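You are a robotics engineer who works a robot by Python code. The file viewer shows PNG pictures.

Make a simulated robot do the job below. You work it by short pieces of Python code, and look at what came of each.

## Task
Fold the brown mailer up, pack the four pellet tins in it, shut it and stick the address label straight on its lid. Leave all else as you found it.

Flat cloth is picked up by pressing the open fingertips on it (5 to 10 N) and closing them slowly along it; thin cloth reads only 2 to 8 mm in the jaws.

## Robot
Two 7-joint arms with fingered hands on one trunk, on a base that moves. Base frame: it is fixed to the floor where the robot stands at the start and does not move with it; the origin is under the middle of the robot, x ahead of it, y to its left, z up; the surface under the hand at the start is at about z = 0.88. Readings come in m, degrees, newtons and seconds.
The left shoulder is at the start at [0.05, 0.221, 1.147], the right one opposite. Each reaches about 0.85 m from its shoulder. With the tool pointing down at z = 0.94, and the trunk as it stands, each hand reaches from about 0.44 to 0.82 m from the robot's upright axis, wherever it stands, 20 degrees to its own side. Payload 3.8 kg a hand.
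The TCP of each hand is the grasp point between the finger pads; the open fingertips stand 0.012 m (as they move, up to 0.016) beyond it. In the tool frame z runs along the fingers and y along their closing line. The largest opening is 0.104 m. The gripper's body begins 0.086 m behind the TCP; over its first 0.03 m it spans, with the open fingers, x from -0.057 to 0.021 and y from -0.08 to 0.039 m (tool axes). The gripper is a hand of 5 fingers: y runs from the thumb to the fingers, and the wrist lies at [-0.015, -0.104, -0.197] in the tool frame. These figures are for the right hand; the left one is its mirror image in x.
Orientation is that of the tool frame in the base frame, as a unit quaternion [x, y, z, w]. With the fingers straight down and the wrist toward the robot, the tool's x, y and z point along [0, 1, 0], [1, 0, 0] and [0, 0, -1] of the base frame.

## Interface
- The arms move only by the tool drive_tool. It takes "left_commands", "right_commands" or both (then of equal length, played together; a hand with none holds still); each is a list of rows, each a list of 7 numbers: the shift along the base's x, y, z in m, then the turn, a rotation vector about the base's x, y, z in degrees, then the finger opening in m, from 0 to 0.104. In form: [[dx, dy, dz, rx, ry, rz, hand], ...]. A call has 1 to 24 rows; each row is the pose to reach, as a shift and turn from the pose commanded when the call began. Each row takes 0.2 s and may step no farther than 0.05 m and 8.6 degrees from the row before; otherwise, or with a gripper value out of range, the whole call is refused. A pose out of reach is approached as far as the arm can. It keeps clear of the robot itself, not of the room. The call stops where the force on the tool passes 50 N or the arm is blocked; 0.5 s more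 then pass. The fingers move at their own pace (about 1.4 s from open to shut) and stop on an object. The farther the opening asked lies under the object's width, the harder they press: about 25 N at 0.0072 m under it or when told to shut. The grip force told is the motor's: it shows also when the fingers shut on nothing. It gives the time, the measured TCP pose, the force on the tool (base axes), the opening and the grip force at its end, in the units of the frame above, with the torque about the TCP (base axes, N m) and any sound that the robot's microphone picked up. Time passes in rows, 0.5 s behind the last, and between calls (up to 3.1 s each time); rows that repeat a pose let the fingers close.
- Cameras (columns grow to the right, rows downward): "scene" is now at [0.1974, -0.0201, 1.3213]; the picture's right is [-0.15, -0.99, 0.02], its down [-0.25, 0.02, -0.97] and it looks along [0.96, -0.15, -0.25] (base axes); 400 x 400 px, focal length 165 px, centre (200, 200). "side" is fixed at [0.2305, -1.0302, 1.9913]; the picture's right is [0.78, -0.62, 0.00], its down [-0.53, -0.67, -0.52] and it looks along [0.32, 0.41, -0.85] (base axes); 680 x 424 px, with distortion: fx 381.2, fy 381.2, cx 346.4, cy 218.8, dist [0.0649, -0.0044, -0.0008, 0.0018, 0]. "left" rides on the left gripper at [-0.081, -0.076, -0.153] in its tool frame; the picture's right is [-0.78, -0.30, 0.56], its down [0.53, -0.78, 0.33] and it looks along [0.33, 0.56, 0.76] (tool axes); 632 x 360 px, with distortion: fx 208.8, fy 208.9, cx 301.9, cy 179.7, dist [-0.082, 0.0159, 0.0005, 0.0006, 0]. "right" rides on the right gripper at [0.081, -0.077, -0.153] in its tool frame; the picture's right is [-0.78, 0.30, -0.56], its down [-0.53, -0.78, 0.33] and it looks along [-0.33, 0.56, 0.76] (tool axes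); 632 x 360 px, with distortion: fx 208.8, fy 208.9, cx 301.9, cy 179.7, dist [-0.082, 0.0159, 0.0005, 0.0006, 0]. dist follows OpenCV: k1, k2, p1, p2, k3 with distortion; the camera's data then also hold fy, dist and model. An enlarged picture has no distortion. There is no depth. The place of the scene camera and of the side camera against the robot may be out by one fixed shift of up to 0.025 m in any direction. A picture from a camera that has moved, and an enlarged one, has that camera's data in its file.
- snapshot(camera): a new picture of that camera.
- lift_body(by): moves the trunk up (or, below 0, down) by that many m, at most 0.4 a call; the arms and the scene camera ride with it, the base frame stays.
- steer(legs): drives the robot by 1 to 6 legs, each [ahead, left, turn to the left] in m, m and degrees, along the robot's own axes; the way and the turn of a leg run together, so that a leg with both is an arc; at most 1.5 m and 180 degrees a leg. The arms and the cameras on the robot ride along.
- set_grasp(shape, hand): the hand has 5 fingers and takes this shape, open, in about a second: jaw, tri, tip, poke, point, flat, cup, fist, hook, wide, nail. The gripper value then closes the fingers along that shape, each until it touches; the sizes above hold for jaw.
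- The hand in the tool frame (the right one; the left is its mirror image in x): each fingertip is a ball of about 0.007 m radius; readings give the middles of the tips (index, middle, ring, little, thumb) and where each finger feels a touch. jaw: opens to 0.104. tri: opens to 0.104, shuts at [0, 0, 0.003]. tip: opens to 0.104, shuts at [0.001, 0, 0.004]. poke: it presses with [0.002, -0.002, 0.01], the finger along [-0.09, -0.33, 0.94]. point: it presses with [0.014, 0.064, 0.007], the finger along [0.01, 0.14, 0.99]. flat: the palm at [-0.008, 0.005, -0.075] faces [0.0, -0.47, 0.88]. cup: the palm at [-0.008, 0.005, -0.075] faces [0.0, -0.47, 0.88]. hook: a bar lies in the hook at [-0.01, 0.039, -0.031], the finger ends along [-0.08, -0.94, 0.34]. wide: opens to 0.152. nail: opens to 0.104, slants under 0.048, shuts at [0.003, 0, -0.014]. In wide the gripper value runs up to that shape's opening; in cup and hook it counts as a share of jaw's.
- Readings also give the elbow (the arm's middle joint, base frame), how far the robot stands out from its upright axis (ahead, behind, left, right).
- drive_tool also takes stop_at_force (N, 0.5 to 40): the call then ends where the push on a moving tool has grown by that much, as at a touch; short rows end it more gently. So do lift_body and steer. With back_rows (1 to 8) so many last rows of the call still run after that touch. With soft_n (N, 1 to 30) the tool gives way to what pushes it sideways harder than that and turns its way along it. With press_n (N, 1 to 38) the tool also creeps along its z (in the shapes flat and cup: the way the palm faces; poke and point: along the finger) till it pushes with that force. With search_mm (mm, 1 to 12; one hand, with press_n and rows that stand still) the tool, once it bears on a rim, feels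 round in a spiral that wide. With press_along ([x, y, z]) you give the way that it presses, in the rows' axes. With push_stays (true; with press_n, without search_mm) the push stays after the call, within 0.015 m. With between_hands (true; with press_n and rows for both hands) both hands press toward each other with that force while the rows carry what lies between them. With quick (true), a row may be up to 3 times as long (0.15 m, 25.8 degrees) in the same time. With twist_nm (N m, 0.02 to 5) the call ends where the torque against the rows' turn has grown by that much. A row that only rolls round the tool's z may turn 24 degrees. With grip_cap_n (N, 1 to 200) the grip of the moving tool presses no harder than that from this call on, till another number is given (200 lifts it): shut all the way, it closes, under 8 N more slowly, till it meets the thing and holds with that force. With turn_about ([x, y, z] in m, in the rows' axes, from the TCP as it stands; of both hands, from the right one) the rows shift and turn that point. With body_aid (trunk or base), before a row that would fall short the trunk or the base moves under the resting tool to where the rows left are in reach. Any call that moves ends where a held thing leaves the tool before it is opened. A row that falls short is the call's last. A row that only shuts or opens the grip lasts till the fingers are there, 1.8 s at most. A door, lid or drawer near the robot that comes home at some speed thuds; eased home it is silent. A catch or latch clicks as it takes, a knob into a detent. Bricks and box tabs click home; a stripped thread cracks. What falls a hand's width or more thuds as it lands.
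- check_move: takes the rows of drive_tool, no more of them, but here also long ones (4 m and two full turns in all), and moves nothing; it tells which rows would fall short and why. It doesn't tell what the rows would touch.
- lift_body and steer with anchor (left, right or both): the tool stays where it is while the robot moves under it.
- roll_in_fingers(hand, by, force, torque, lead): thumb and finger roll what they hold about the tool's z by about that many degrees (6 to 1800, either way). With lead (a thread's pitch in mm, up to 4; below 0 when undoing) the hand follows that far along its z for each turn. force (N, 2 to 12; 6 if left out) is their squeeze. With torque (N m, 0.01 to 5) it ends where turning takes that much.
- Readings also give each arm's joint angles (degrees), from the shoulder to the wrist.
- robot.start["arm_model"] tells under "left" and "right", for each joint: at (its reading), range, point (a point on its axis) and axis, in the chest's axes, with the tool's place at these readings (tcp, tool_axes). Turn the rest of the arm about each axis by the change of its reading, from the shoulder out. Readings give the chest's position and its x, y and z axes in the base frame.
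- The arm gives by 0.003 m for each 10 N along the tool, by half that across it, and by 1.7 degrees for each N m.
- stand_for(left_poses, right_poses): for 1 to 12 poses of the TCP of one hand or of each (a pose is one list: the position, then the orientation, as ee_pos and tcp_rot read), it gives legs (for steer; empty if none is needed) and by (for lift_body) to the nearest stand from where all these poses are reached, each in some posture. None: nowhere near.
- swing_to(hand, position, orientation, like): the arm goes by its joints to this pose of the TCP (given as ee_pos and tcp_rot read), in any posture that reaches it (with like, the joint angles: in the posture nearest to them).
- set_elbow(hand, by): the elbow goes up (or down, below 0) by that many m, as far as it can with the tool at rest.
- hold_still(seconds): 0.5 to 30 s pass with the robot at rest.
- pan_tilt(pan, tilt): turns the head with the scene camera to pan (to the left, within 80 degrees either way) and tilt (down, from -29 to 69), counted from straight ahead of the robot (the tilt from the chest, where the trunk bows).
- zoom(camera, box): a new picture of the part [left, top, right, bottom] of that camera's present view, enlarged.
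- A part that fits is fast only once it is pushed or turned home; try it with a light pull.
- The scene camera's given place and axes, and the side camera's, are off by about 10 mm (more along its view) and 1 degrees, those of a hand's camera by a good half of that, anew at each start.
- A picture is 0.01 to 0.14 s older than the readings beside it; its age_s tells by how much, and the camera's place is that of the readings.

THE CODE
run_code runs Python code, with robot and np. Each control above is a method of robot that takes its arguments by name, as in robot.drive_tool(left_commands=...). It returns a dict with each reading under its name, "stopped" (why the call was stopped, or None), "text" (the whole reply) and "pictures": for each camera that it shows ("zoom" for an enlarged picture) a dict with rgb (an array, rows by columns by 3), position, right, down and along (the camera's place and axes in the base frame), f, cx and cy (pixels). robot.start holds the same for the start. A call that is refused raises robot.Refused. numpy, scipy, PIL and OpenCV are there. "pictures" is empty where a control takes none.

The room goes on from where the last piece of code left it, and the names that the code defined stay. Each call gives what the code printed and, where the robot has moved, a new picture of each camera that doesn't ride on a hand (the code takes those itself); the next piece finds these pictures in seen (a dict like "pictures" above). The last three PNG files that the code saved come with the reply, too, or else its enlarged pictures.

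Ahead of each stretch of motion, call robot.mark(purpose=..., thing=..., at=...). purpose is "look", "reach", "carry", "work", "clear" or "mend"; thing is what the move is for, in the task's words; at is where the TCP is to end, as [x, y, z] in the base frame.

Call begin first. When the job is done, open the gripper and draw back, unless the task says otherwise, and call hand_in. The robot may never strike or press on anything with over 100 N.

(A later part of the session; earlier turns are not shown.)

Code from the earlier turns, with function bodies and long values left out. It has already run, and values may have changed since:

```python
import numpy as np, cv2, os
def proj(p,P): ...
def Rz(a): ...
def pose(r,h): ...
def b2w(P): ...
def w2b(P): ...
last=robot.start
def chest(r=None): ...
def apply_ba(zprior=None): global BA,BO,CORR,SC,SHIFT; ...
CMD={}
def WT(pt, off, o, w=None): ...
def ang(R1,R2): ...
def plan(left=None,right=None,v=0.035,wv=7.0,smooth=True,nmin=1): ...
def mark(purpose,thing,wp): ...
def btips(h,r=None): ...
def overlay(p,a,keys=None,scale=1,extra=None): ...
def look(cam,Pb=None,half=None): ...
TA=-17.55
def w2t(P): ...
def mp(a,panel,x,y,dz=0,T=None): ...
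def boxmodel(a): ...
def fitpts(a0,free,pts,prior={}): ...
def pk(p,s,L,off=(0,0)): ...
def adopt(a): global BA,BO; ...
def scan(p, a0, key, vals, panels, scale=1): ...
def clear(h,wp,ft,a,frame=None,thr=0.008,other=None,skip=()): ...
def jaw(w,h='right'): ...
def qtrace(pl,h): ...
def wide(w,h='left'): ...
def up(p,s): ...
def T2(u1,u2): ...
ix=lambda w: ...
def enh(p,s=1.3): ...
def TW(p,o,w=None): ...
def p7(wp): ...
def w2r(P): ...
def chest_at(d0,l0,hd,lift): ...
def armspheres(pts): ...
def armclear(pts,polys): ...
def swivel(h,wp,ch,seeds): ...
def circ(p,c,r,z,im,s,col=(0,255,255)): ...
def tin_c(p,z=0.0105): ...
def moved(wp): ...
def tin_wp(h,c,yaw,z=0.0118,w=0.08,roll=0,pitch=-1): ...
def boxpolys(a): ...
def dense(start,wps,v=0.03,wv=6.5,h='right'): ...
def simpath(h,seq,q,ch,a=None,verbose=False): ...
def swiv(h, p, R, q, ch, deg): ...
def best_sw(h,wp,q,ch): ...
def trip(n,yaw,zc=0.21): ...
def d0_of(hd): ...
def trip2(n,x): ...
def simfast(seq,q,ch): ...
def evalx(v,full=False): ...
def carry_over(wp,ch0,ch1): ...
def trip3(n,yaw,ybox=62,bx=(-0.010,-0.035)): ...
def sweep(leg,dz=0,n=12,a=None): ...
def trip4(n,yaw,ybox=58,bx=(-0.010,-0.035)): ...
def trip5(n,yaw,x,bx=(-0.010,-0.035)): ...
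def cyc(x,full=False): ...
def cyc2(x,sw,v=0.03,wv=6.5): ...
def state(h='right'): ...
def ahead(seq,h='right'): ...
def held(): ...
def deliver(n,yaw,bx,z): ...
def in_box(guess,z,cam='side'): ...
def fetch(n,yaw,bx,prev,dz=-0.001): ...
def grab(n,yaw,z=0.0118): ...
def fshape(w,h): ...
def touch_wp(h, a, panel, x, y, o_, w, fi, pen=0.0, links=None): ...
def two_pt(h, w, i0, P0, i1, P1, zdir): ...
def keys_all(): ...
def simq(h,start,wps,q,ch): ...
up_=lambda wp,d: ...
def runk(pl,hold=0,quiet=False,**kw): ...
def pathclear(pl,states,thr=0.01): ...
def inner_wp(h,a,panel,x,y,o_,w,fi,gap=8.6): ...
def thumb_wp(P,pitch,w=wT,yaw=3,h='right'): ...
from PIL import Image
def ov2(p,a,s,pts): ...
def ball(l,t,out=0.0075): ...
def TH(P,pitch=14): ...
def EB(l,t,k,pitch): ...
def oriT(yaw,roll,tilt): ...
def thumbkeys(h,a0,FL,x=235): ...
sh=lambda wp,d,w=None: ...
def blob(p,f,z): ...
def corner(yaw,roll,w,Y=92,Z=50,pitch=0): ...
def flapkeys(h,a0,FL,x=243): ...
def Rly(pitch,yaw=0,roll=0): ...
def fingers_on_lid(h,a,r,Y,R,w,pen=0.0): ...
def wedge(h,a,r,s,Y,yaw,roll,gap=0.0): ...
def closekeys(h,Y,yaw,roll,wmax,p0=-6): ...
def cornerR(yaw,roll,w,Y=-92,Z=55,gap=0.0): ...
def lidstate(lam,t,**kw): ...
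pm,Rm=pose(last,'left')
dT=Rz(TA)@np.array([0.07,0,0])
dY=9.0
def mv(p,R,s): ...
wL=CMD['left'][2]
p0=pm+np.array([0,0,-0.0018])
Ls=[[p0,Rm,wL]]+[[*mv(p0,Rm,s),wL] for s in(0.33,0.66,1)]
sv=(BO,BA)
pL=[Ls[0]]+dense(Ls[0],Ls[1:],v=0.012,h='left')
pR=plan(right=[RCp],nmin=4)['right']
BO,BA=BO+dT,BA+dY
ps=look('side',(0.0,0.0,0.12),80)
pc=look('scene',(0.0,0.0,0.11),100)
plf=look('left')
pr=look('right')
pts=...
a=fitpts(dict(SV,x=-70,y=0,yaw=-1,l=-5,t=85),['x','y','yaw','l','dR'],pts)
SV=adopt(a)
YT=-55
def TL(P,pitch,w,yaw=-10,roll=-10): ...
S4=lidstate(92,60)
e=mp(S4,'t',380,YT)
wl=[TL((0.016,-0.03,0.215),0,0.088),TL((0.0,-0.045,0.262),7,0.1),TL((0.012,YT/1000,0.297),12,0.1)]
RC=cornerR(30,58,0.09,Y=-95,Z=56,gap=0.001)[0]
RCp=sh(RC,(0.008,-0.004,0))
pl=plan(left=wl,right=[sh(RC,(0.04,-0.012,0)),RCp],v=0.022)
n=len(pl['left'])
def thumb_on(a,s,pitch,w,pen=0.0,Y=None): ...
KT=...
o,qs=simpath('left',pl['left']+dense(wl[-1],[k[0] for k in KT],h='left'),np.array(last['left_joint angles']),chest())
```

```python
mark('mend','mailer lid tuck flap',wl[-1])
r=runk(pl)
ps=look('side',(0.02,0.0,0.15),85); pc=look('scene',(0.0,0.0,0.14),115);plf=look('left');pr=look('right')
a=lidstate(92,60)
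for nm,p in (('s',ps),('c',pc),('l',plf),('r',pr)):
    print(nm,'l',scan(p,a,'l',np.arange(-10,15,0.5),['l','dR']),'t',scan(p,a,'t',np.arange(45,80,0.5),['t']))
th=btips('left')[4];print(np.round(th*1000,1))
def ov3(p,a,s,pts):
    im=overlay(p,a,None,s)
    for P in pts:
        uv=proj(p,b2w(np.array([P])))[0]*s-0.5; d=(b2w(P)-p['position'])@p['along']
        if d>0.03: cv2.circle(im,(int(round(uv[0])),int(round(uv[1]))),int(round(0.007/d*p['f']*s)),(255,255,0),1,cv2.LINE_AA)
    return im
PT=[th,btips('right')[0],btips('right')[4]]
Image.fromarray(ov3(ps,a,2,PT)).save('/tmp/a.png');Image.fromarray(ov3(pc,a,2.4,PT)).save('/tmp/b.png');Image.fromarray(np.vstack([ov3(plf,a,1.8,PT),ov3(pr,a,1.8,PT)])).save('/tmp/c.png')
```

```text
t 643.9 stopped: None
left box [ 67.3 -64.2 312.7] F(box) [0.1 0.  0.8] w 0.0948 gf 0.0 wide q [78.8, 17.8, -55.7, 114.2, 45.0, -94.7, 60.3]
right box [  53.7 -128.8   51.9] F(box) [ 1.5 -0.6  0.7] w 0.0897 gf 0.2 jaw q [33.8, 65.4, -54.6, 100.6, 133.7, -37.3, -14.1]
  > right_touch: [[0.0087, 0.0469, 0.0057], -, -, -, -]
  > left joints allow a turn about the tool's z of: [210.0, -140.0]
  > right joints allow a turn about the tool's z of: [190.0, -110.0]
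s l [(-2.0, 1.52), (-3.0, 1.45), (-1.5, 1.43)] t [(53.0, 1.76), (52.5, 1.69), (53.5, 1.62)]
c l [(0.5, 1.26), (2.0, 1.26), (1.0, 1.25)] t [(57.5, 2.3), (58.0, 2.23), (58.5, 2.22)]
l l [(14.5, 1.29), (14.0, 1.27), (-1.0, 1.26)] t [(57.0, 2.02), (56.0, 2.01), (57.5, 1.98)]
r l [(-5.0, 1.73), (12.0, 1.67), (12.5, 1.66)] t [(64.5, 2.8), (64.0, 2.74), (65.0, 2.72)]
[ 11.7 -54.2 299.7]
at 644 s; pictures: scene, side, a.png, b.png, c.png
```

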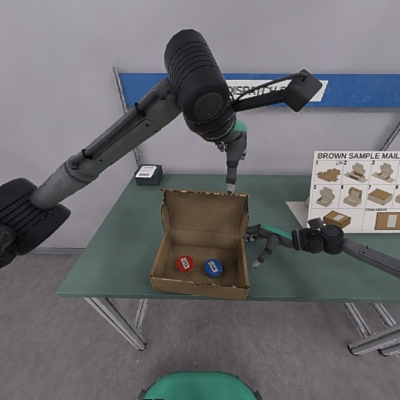

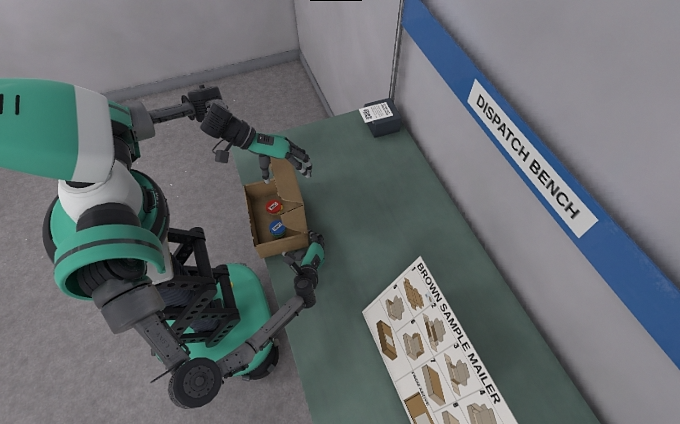

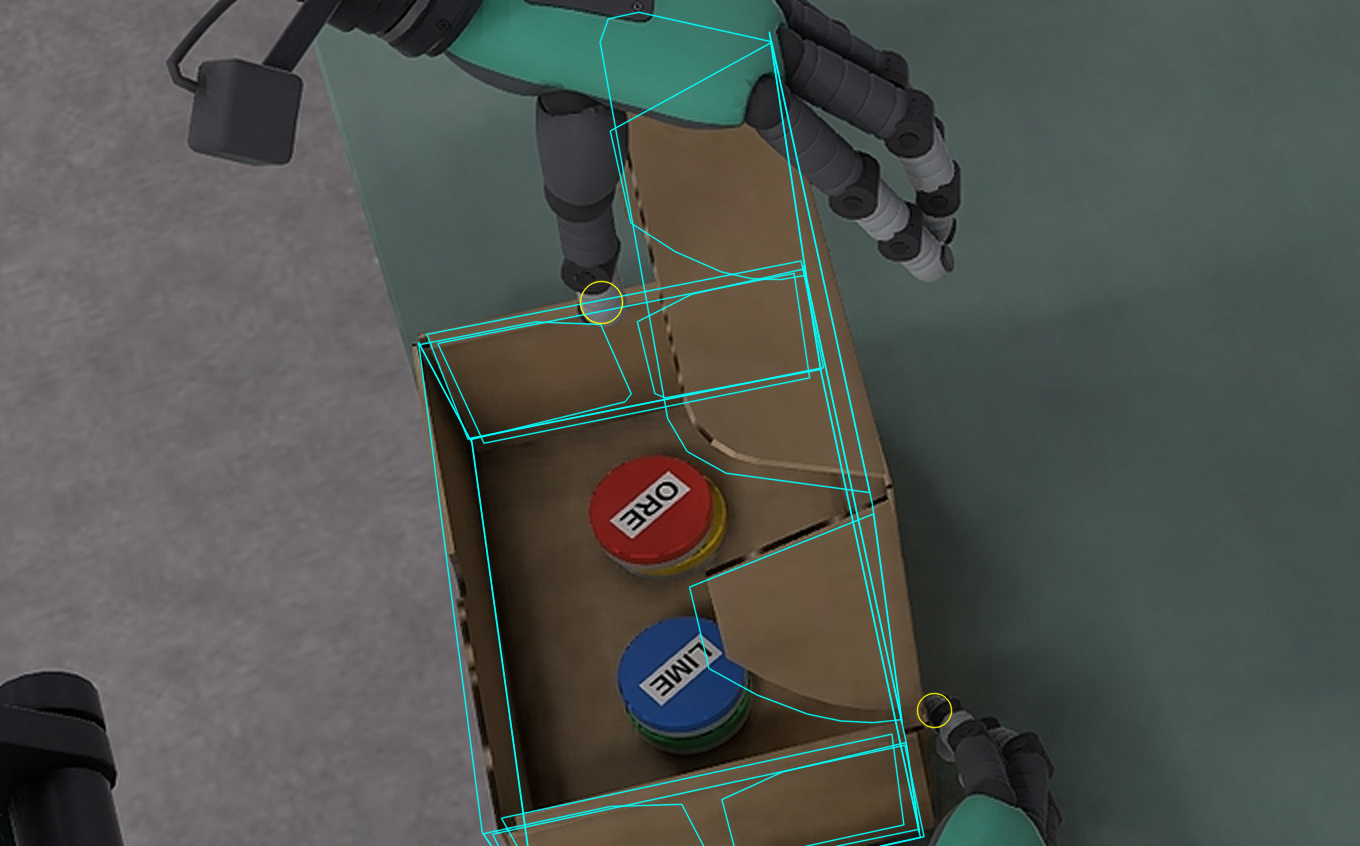

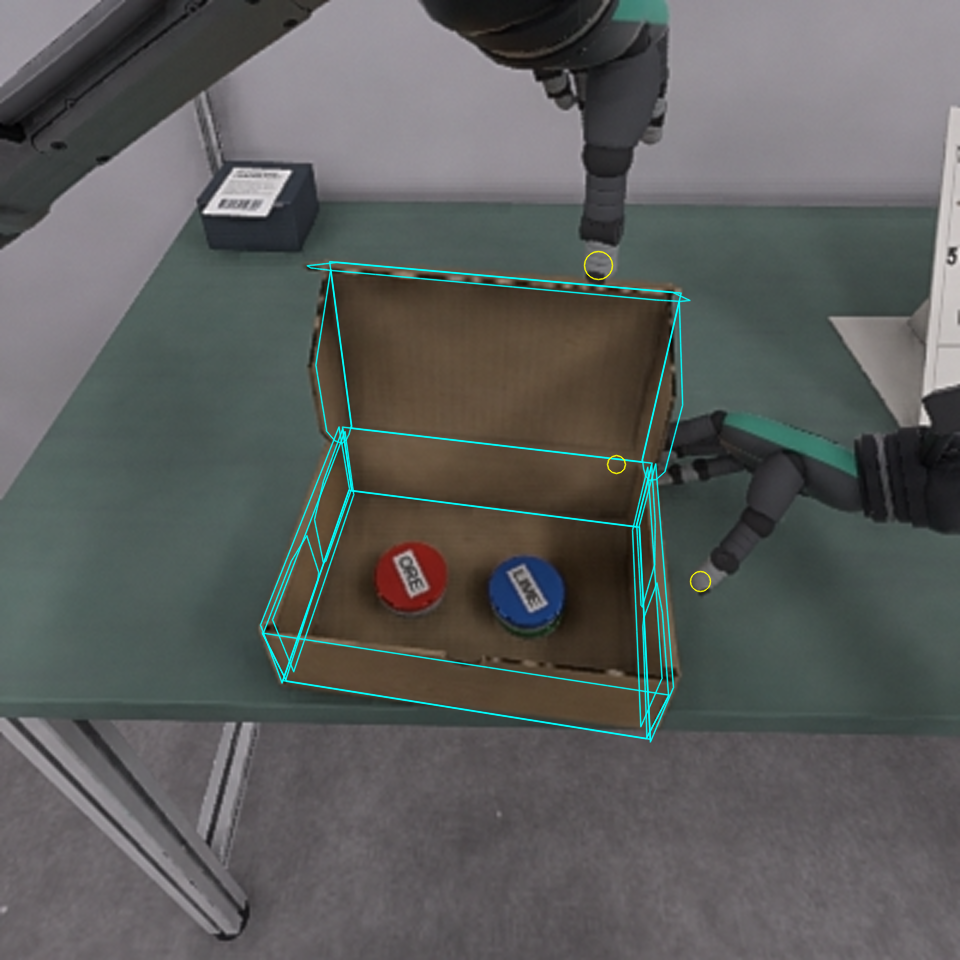

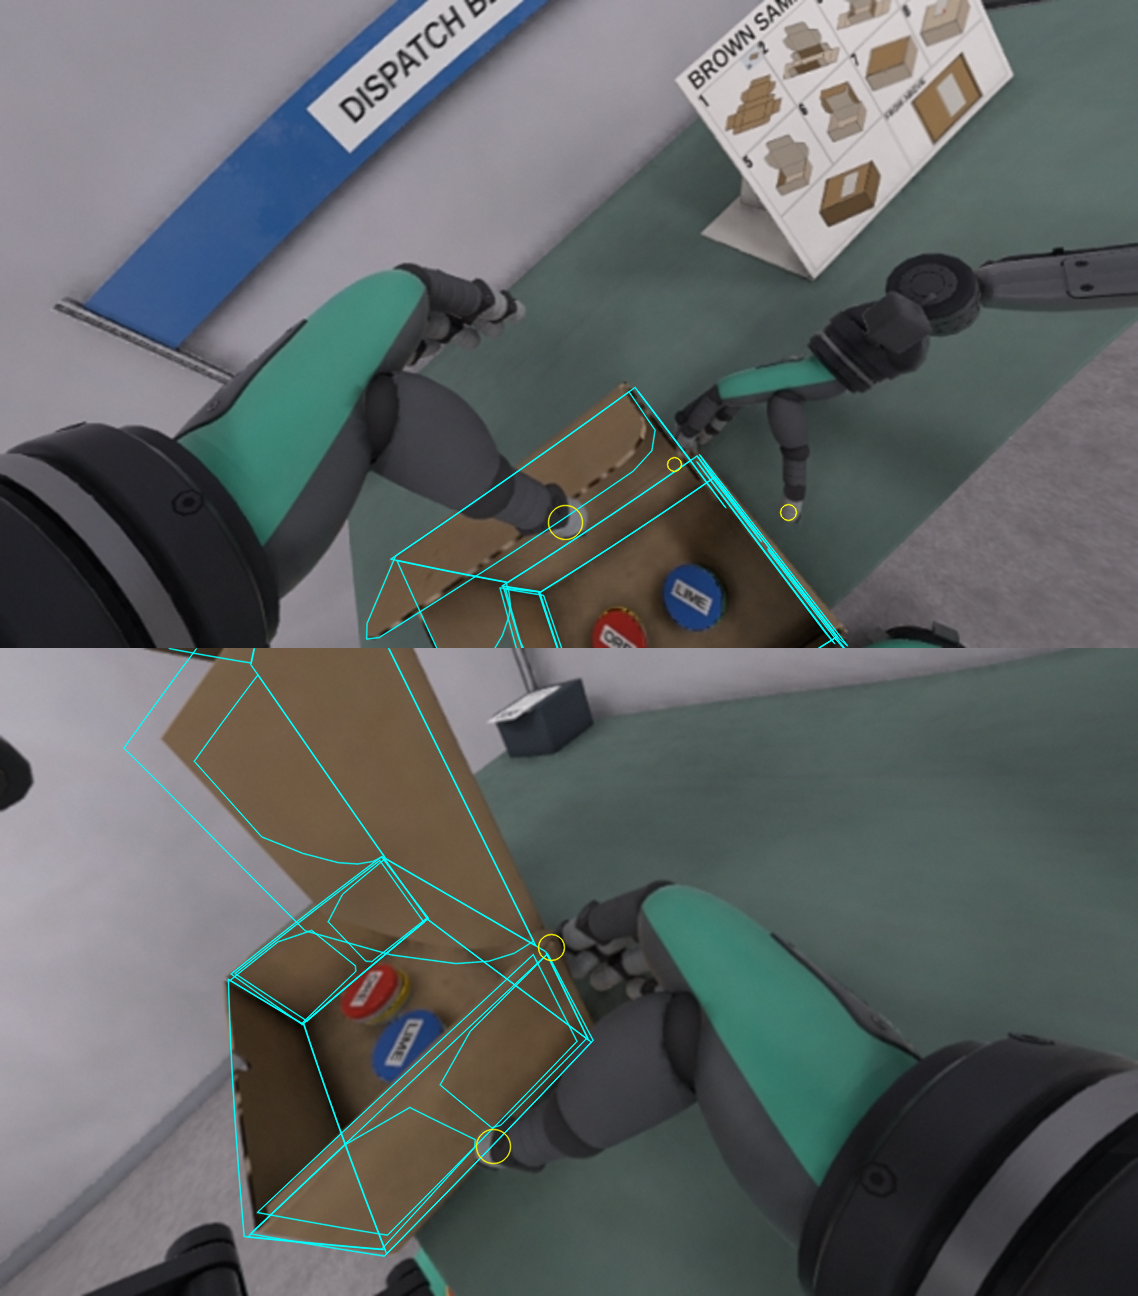

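```python
pts=pk(ps,2,[(415,347,'f',-154.5,118.5),(888,476,'t',308,-106),(707,574,'dR',278,-178),(494,826,'f',-154.5,-118.5),(919,731,'oR',79.5,-198.5),(932,822,'base',78,-121)])
pts+=pk(pc,2.4,[(284,683,'base',-78,121),(652,729,'base',-78,-121),(264,628,'f',-154.5,118.5),(675,678,'f',-154.5,-118.5),(681,288,'l',308,-111)])
pts+=pk(pr,1.8,[(162,738,'dR',278,-178),(228,978,'f',-154.5,118.5),(254,1226,'f',-154.5,-118.5)],off=(0,648))+pk(plf,1.8,[(626,383,'l',308,-111),(391,559,'l',308,111)])
a=fitpts(dict(lidstate(92,58),x=3,y=0,yaw=2),['x','y','yaw','l','dR'],pts)
for nm,p in (('s',ps),('c',pc),('l',plf),('r',pr)):
    print(nm,'t',scan(p,a,'t',np.arange(45,80,0.5),['t']))
a['t']=59
Image.fromarray(ov3(ps,a,2,PT)).save('/tmp/a.png');Image.fromarray(ov3(pc,a,2.4,PT)).save('/tmp/b.png');Image.fromarray(np.vstack([ov3(plf,a,1.8,PT),ov3(pr,a,1.8,PT)])).save('/tmp/c.png')
```

```text
{'x': 3.2, 'y': 1.1, 'yaw': 1.5, 'l': -0.6, 'dR': 91.9} err [2.  1.7 0.2 2.7 1.4 2.4 1.3 0.5 2.9 4.2 4.  1.6 1.6 1.3 0.3 2.4]
s t [(58.5, 2.74), (59.0, 2.73), (59.5, 2.64)]
c t [(57.0, 2.14), (56.5, 2.13), (57.5, 2.09)]
l t [(61.0, 2.36), (60.5, 2.33), (61.5, 2.31)]
r t [(64.5, 2.55), (65.0, 2.49), (65.5, 2.48)]
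at 644 s; pictures: a.png, b.png, c.png
```

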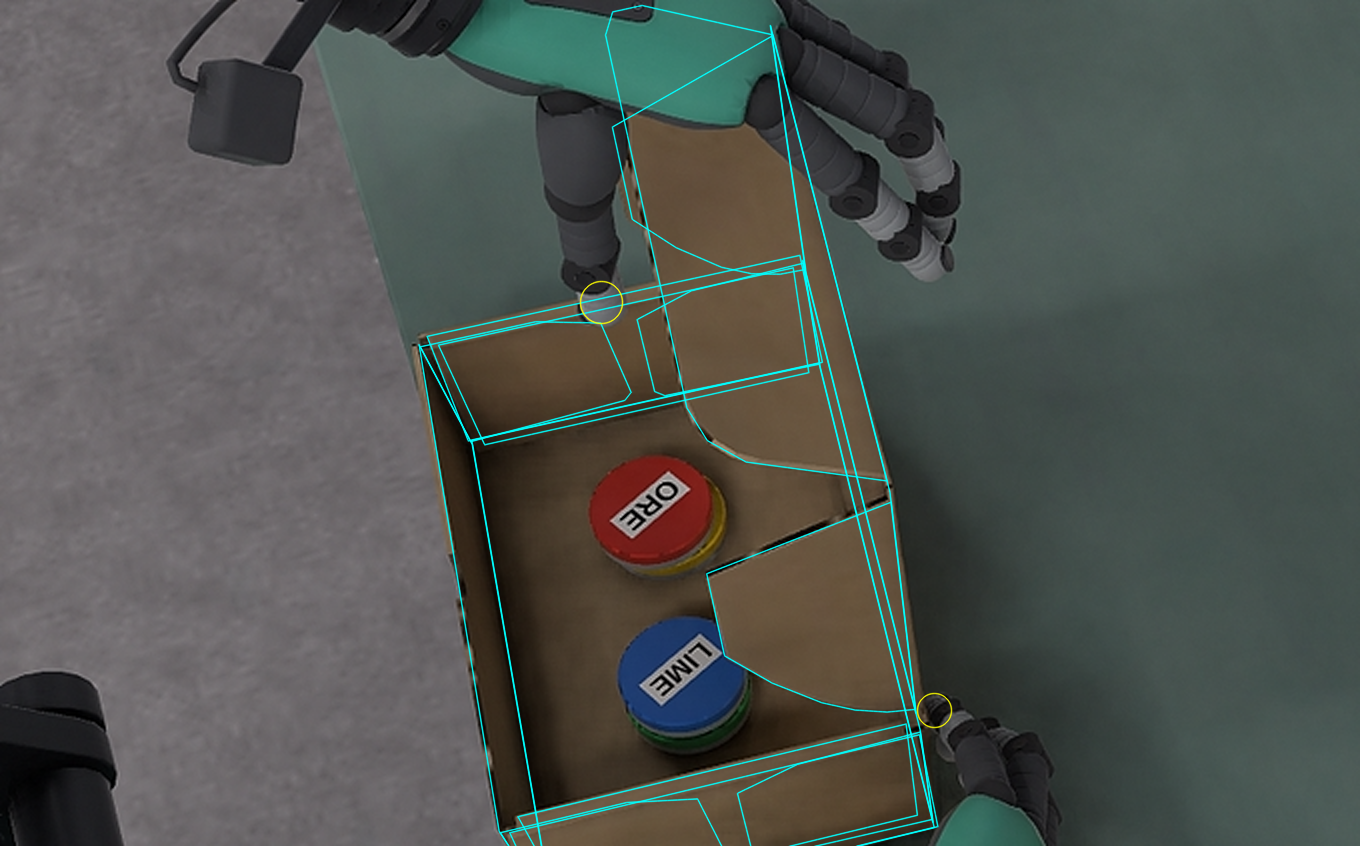

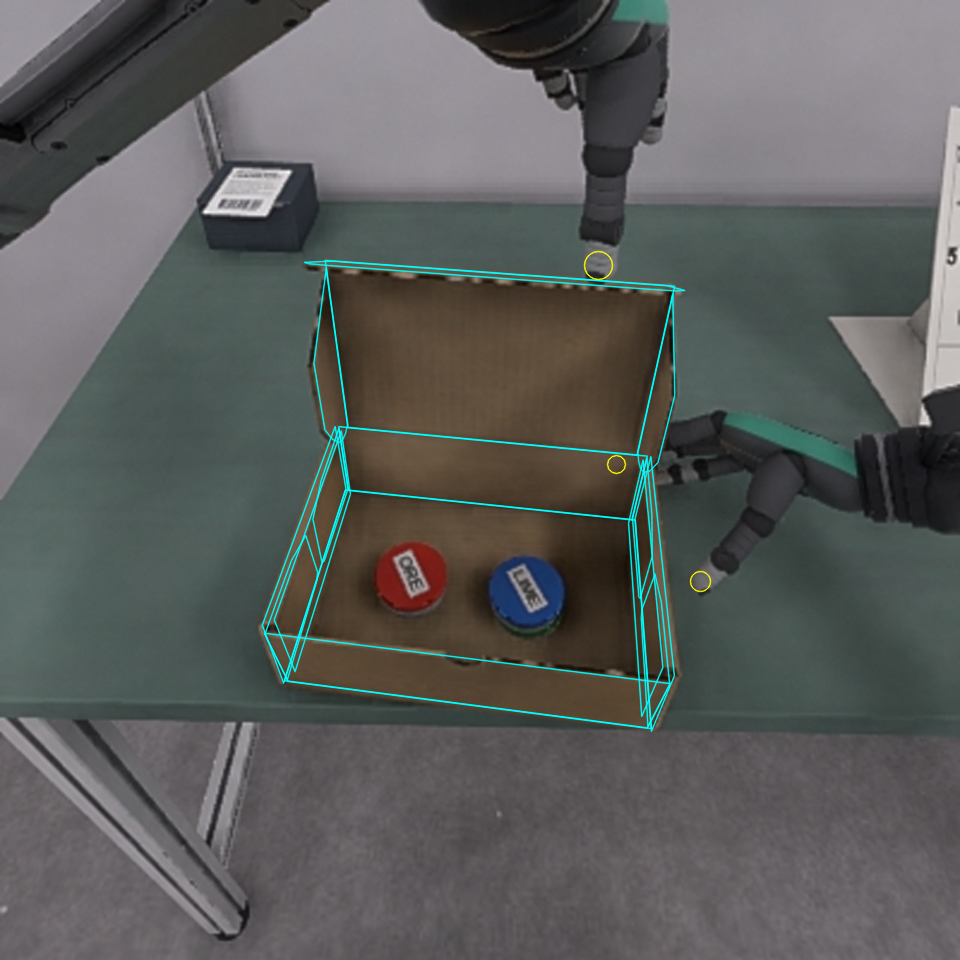

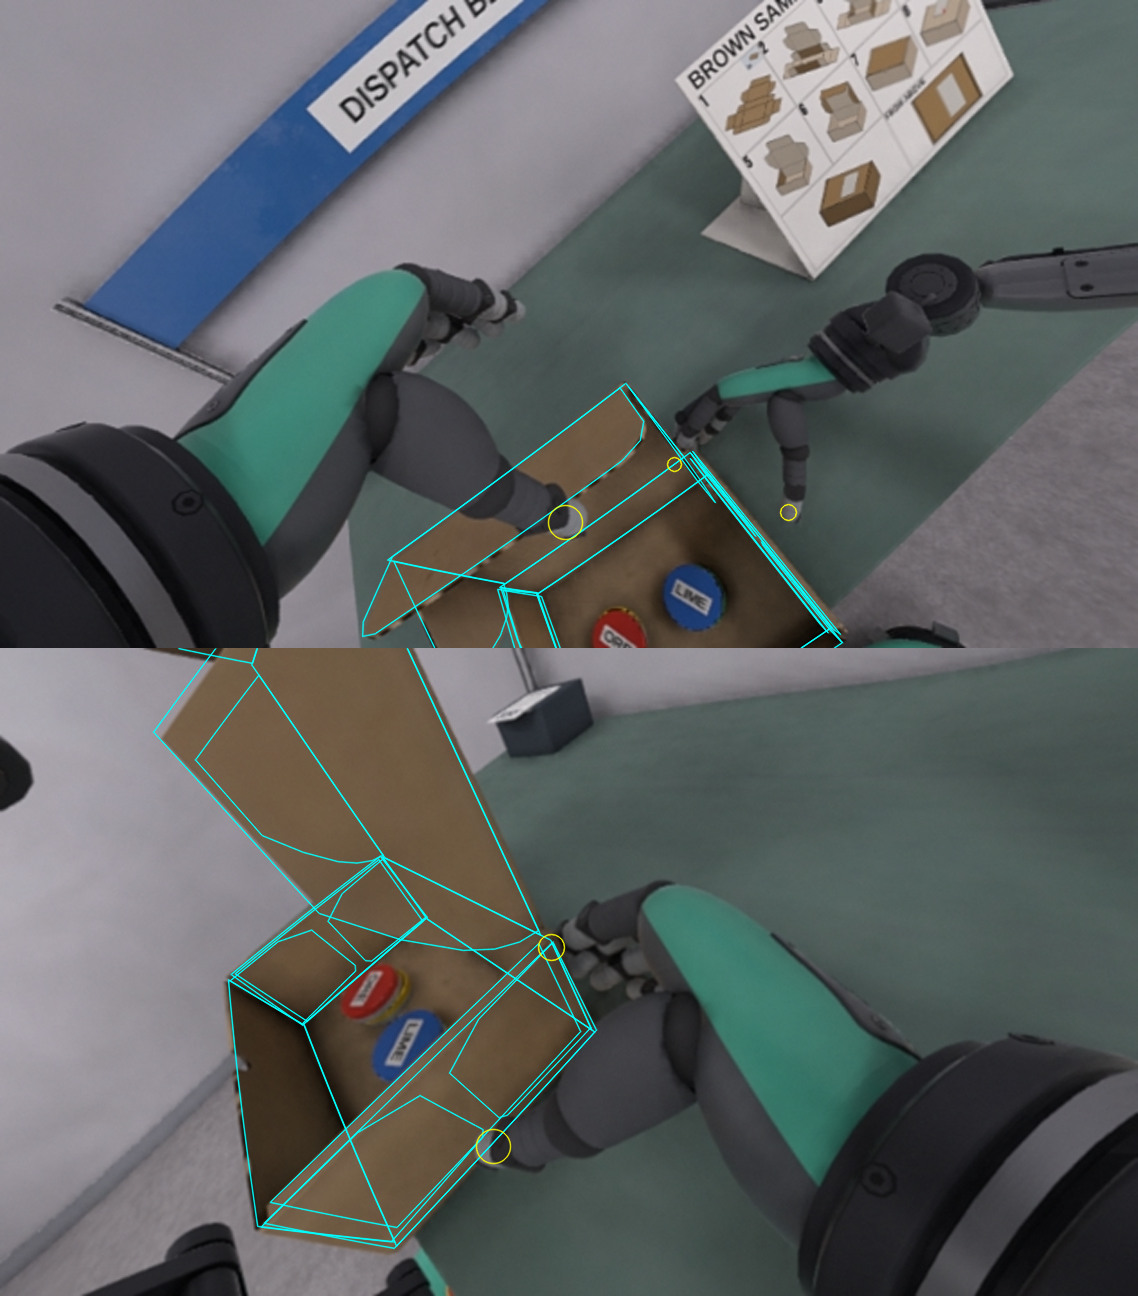

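```python
a['dR']=91;SV=adopt(a);YT=-58
def thumb_on(a,s,pitch,w,pen=0.0): return touch_wp('left',a,'t',308+s/SC,YT/SC,Rly(pitch,-10,-10),w,4,pen=pen,links=('thumb3',))[0]
KT=[(thumb_on(lidstate(lam,t),s,p_,0.1,pen),lidstate(lam,t)) for lam,t,s,p_,pen in((92,59,53,7,-0.011),(92,59,52,5,-0.002),(84,62,51,2,0),(74,66,51,0,0),(63,70,51,0,0),(52,75,51,1,0))]
for wp,a_ in KT: print(round(180-a_['b']-a_['l']),np.round(w2b(wp[0]+wp[1]@wide(wp[2])[4])*1000),clear('left',wp,wide(wp[2]),a_,thr=0.012))
pl=plan(left=[k[0] for k in KT],v=0.016);qs=qtrace(pl,'left')
mark('work','mailer lid',KT[-1][0])
r=runk(pl);print(last['right_wrist_force'])
ps=look('side',(0.0,0.0,0.12),80); pc=look('scene',(0.0,0.0,0.11),115);plf=look('left');pr=look('right')
a=lidstate(52,75)
for nm,p in (('s',ps),('c',pc),('l',plf),('r',pr)):
    print(nm,'l',scan(p,a,'l',np.arange(25,55,0.5),['l','dR']),'t',scan(p,a,'t',np.arange(55,95,0.5),['t']))
th=btips('left')[4];print(a['l'],np.round(th*1000,1));PT=[th,btips('right')[0]]
Image.fromarray(ov3(ps,a,1.8,PT)).save('/tmp/a.png');Image.fromarray(ov3(pc,a,2.2,PT)).save('/tmp/b.png');Image.fromarray(np.vstack([ov3(plf,a,1.6,PT),ov3(pr,a,1.6,PT)])).save('/tmp/c.png')
```

```text
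92 [ 53. -58. 280.] {'thumb3-t': 11}
92 [ 49. -58. 272.] {'thumb3-t': 2}
84 [ 21. -58. 261.] {'thumb3-t': 0}
74 [-11. -58. 244.] {'thumb3-t': 0}
63 [-41. -58. 220.] {'thumb3-t': 0}
52 [-65. -58. 190.] {'thumb3-t': 0}
left 13 rows worst 0.0 qmin [ 66  15 -63 102  42 -97  56] qmax [ 79  22 -56 125  49 -90  70] end [ 66  22 -63 125  42 -96  70] maxstep 6.0
t 647.0 stopped: None
left box [ -7.6 -63.8 194.4] F(box) [0.5 0.2 3.4] w 0.0983 gf 0.0 wide q [66.9, 23.3, -63.4, 125.7, 42.9, -95.7, 70.7]
  > left_touch: [[-0.0076, 0.0394, -0.0326], -, -, -, [-0.0019, -0.0344, -0.0471]]
  > left joints allow a turn about the tool's z of: [230.0, -100.0]
[0.7, 0.4, -0.1]
s l [(26.5, 1.36), (25.0, 1.36), (26.0, 1.34)] t [(80.0, 2.0), (81.0, 1.98), (80.5, 1.94)]
c l [(36.5, 1.46), (37.0, 1.46), (36.0, 1.45)] t [(90.5, 1.11), (85.5, 1.1), (86.0, 1.1)]
l l [(42.5, 1.3), (41.5, 1.29), (42.0, 1.29)] t [(70.5, 1.13), (69.5, 1.12), (70.0, 1.12)]
r l [(44.0, 1.33), (44.5, 1.31), (26.0, 1.26)] t [(57.0, 2.53), (57.5, 2.4), (59.5, 2.39)]
39.63137796395023 [-63.8 -54.1 191.7]
at 647 s; pictures: scene, side, a.png, b.png, c.png
```

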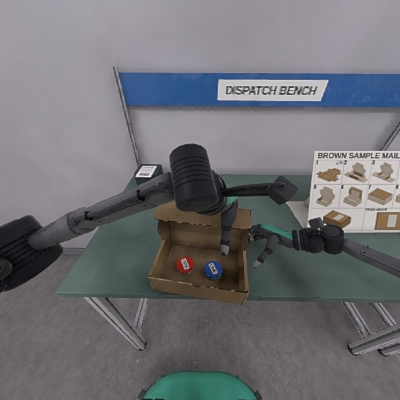

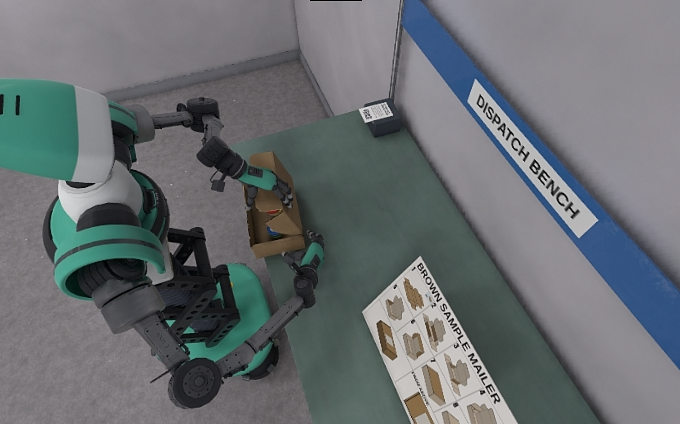

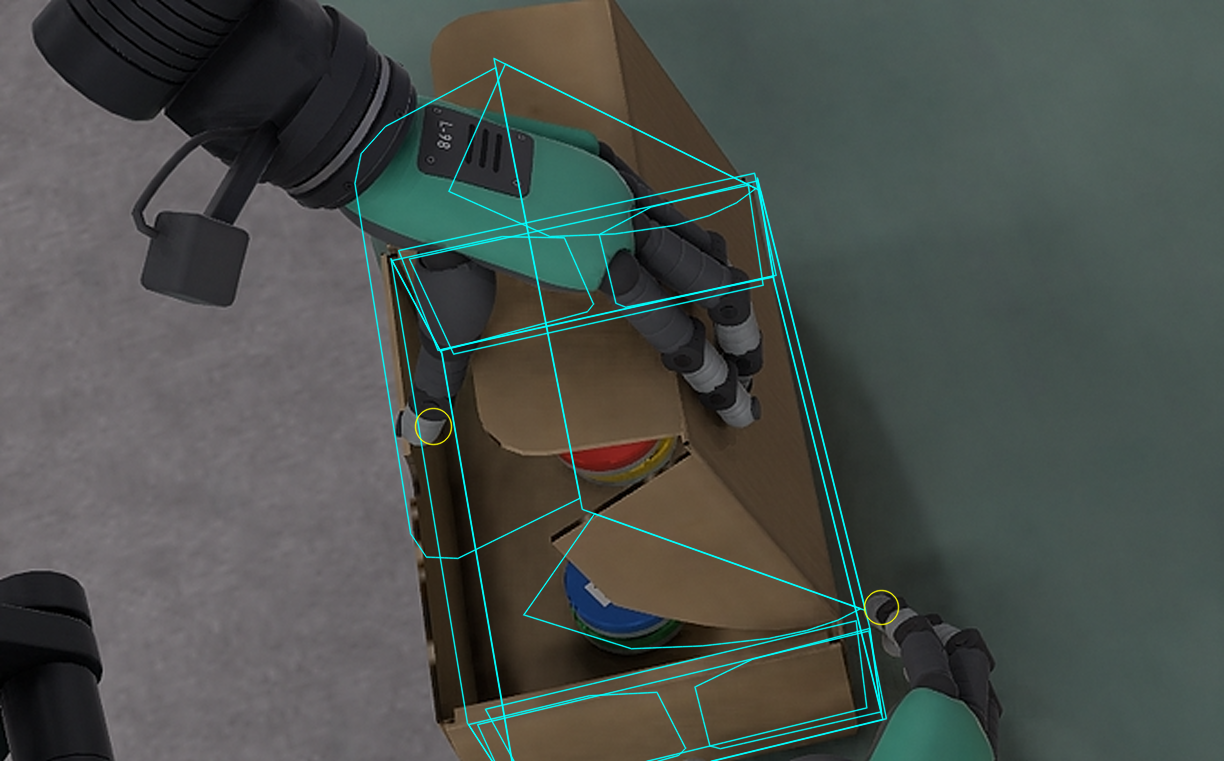

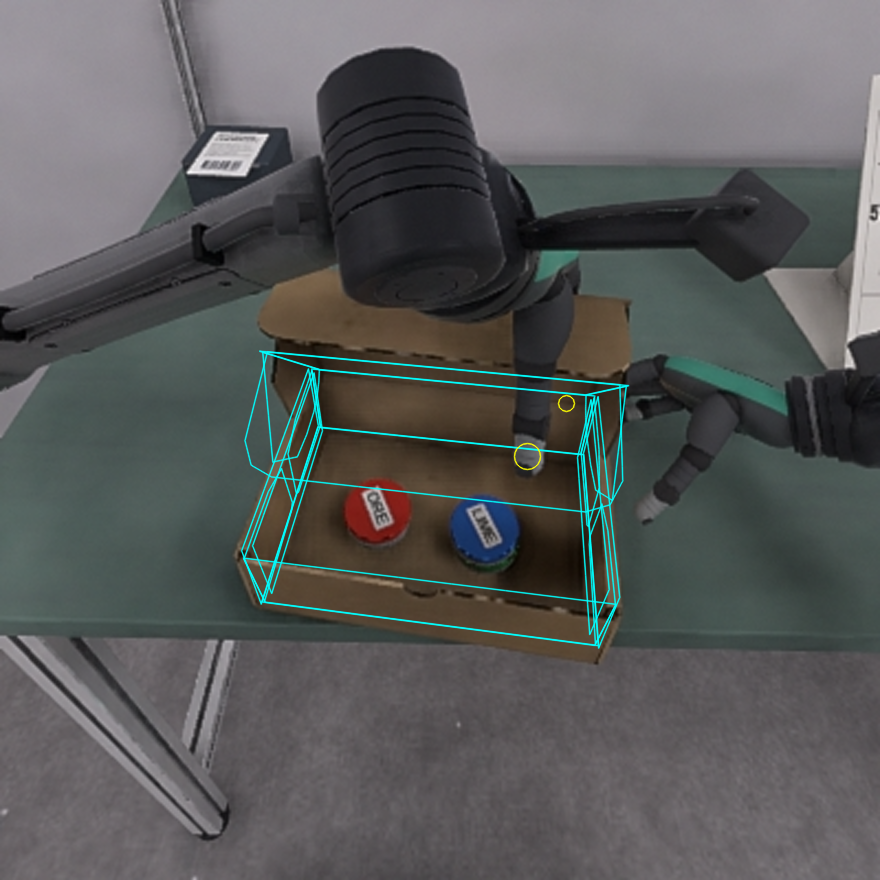

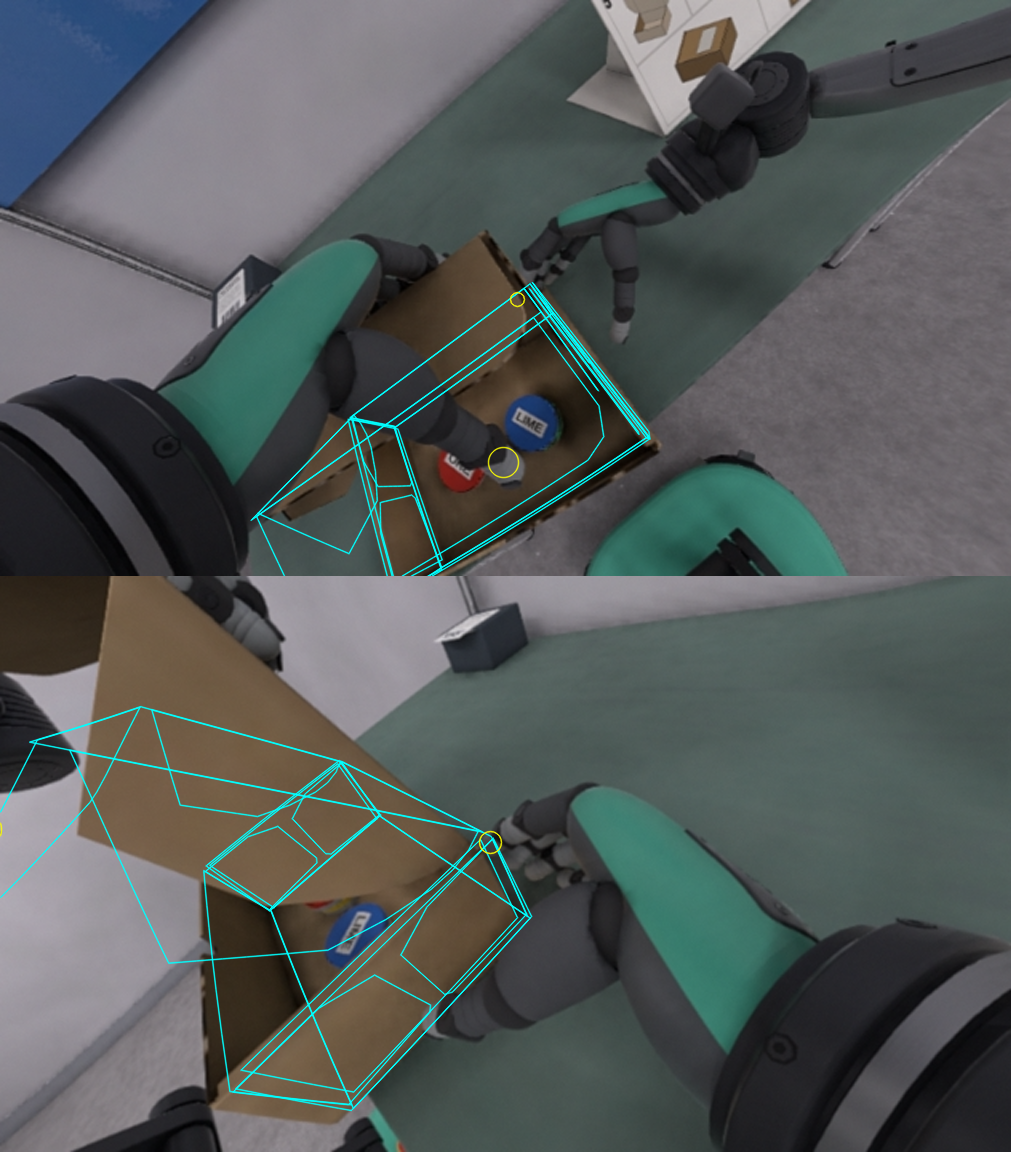

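```python
pts=pk(ps,1.8,[(384,258,'f',-154.5,118.5),(683,435,'t',308,-106),(552,541,'dR',278,-178),(438,722,'f',-154.5,-118.5),(839,643,'oR',79.5,-198.5),(858,727,'base',78,-121)])
pts+=pk(pc,2.2,[(258,606,'base',-78,121),(599,663,'base',-78,-121),(238,556,'f',-154.5,118.5),(616,615,'f',-154.5,-118.5),(629,301,'l',308,-111)])
pts+=pk(pr,1.6,[(77,833,'dR',278,-178)],off=(0,576))+pk(plf,1.6,[(485,231,'l',308,-111)])
a=fitpts(dict(lidstate(75,75),x=-10,y=0,yaw=-2),['x','y','yaw','l','dR'],pts)
for nm,p in (('s',ps),('c',pc),('l',plf)):
    print(nm,'t',scan(p,a,'t',np.arange(50,100,0.5),['t']))
print(np.round(w2t(b2w(boxmodel(a)['base']))*1000),BA+a['yaw']-TA)
a['t']=72;a['dR']=91;SV=adopt(a);print(np.round(btips('left')*1000),np.round(btips('right')*1000),w2t(BO))
YF=-40
def FLp(P,pitch,w,yaw=-5,roll=-4): return WT(P,wide(w)[0],Rly(pitch,yaw,roll),w)
i0=btips('left')[0]
wl=[FLp(i0+[0.02,0.004,0.035],3,0.106,-9,-9),FLp(i0+[0.022,0.02,0.072],8,0.11,-7,-6),FLp((0.048,YF/1000,0.272),12,0.11)]
sv=(BO,BA);BO=BO+Rz(TA)@np.array([0.075,0,0]);RC=cornerR(30,58,0.09,Y=-92,Z=56,gap=0.001)[0];BO,BA=sv
pl=plan(left=wl,right=[RC],v=0.022);print(len(pl['left']))
lam0=180-SV['b']-SV['l'];pathclear(pl,lambda s:lidstate(lam0+(84-lam0)*min(1,2*s+0.4),72-13*min(1,2*s+0.4)),0.008)
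for h in pl: qtrace(pl,h)
```

```text
{'x': -7.0, 'y': -0.2, 'yaw': -1.8, 'l': 17.0, 'dR': 91.5} err [1.1 1.  1.3 1.  2.1 1.8 0.4 1.8 3.8 4.3 1.5 0.2 1.2]
s t [(68.0, 2.13), (68.5, 2.07), (67.0, 2.06)]
c t [(67.5, 2.14), (67.0, 2.14), (68.0, 2.12)]
l t [(66.0, 1.3), (67.5, 1.29), (66.5, 1.29)]
[[-20. -25.   1.]
 [137. -46.   1.]
 [170. 197.   1.]
 [ 13. 218.   1.]] -7.724962199484267
[[ 58. -78. 193.]
 [ 59. -60. 190.]
 [ 61. -44. 191.]
 [ 63. -27. 205.]
 [-55. -56. 192.]] [[  99.  -97.   57.]
 [ 104. -105.   42.]
 [ 110. -115.   31.]
 [ 118. -136.   26.]
 [  11. -154.   51.]] [0.0747 0.0862 0.    ]
5
0 {'left': {'ring1-l': 8, 'ring2-l': 6, 'index2-l': 2, 'index3-l': 4, 'ring1-t': 8, 'ring2-t': 6, 'index2-t': 2, 'index3-t': 7}}
1 {'left': {'index3-l': 6, 'index3-t': 6}}
4 {'right': {'thumb3-oR': 6}}
left 5 rows worst 0.0 qmin [  69   22  -62  123   40 -106   67] qmax [ 75  25 -60 135  45 -96  73] end [  75   25  -61  135   40 -106   73] maxstep 6.0
right 5 rows worst 0.0 qmin [ 36  54 -57  86 129 -44 -13] qmax [ 43  63 -55  97 133 -39 -11] end [ 43  54 -57  86 129 -44 -11] maxstep 3.0
at 647 s; pictures: none, as the robot has not moved
```

```python
def fing_on_tuck(a,s,pitch,w,yaw=-5,roll=-4,pen=0.0,Y=None): return touch_wp('left',a,'t',308+s/SC,(YF if Y is None else Y)/SC,Rly(pitch,yaw,roll),w,0,pen=pen,links=('index3','middle3','ring3'))[0]
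def variant(w,p,yaw,roll,ch,verbose=False):
    KP=[(fing_on_tuck(dict(lidstate(lam,60),x=x_),14,p,w,yaw,roll),dict(lidstate(lam,60),x=x_)) for lam,x_ in((84,0),(72,0),(60,0),(50,0),(44,8),(40,40),(40,75))]
    KW=[]
    for lam,t,r_,s_,g_ in((37,60,135,56,5),(36,85,133,54,0),(35,106,132,52,0),(26,105,131,46,0),(20,103,130,40,0)):
        a_=dict(lidstate(lam,t),x=75);KW.append((wedge('left',a_,r_,s_,YF,yaw,roll,g_)[0],a_))
    seq=dense(CMD['left'],[sh(KP[0][0],(0,0,0.02))]+[k[0] for k in KP+KW],h='left');o,qs=simpath('left',seq,np.array(last['left_joint angles']),ch)
    print(w,p,yaw,roll,'err',round(o[:,0].max(),4),'j4max',round(qs[:,3].max()),'j6min',round(qs[:,5].min()),'j4',np.round(qs[::2,3]).astype(int))
    if verbose:
        for wp,a_ in KP+KW: print('  ',round(180-a_['b']-a_['l']),np.round(w2b(wp[0])*1000),round(wp[2],3),clear('left',wp,wide(wp[2]),a_,thr=0.01))
    return KP,KW
ch=chest()
for args in((0.11,12,-5,-4),(0.09,3,-5,-4),(0.09,0,-12,-12),(0.09,0,5,0),(0.01,0,-5,-4)): variant(*args,ch)
x,y,hd=last['robot x, y, heading'];B=w2t(np.array([x,y,0.88]))
for d_,lift in((0,0.17),(-0.05,0.09),(-0.04,0.14)):
    print(d_,lift);variant(0.09,3,-5,-4,chest_at(B[0]+d_,B[1],hd-TA,lift))
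_=variant(0.09,3,-5,-4,ch,True)
```

```text
0.11 12 -5 -4 err 0.0357 j4max 140 j6min -114 j4 [129 134 140 140 140 139 130 129 134 135 134]
0.09 3 -5 -4 err 0.0107 j4max 141 j6min -114 j4 [125 125 128 137 141 139 131 128 133 135 135 132]
0.09 0 -12 -12 err 0.0163 j4max 141 j6min -101 j4 [125 125 126 136 141 141 132 129 134 137 137 135]
0.09 0 5 0 err 0.0 j4max 137 j6min -114 j4 [124 120 122 131 137 133 126 125 129 131 131 128]
0.01 0 -5 -4 err 0.0001 j4max 135 j6min -108 j4 [123 118 115 117 129 134 125 126 129 134 135 132]
0 0.17
0.09 3 -5 -4 err 0.0002 j4max 141 j6min -100 j4 [124 126 127 136 141 135 127 123 126 126 124 118]
-0.05 0.09
0.09 3 -5 -4 err 0.0002 j4max 136 j6min -105 j4 [116 116 119 129 136 131 122 119 124 127 127 125]
-0.04 0.14
0.09 3 -5 -4 err 0.0002 j4max 137 j6min -99 j4 [118 119 120 130 137 131 121 118 122 123 122 118]
0.09 3 -5 -4 err 0.0107 j4max 141 j6min -114 j4 [125 125 128 137 141 139 131 128 133 135 135 132]
   84 [  5. -29. 248.] 0.09 {'ring3-l': 8, 'middle3-l': 6, 'index3-l': 9, 'ring3-t': 4, 'middle3-t': 0, 'index3-t': 1}
   72 [-30. -29. 239.] 0.09 {'ring3-l': 7, 'middle3-l': 6, 'index3-l': 9, 'ring3-t': 3, 'middle3-t': 0, 'index3-t': 2}
   60 [-62. -29. 224.] 0.09 {'ring3-l': 7, 'middle3-l': 7, 'index3-l': 9, 'ring3-t': 3, 'middle3-t': 0, 'index3-t': 2}
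   50 [-85. -29. 206.] 0.09 {'ring3-l': 6, 'middle3-l': 7, 'index3-l': 9, 'ring3-t': 2, 'middle3-t': 0, 'index3-t': 2}
   44 [-90. -29. 193.] 0.09 {'ring3-l': 6, 'middle3-l': 7, 'index3-l': 9, 'ring3-t': 2, 'middle3-t': 0, 'index3-t': 2}
   40 [-66. -29. 184.] 0.09 {'ring3-l': 6, 'middle3-l': 7, 'index3-l': 9, 'ring3-t': 2, 'middle3-t': 0, 'index3-t': 2}
   40 [-31. -29. 184.] 0.09 {'ring3-l': 6, 'middle3-l': 7, 'index3-l': 9, 'ring3-t': 2, 'middle3-t': 0, 'index3-t': 2}
   37 [ 15. -30. 168.] 0.064 {'ring3-l': 3, 'middle3-l': -1, 'index3-l': 0, 'thumb3-t': 4}
   36 [ 21. -31. 152.] 0.056 {'ring3-l': 4, 'middle3-l': 0, 'index3-l': 0, 'thumb3-t': -1}
   35 [ 28. -31. 144.] 0.048 {'ring3-l': 4, 'little3-l': 9, 'middle3-l': 1, 'index3-l': 0, 'thumb3-t': -1}
   26 [ 20. -31. 126.] 0.044 {'ring3-l': 4, 'little3-l': 10, 'middle3-l': 1, 'index3-l': 0, 'thumb3-t': -1}
   20 [ 16. -31. 115.] 0.04 {'thumb3-f': 6, 'ring3-l': 4, 'middle3-l': 0, 'index3-l': 0, 'thumb3-t': -1}
at 647 s; pictures: none, as the robot has not moved
```

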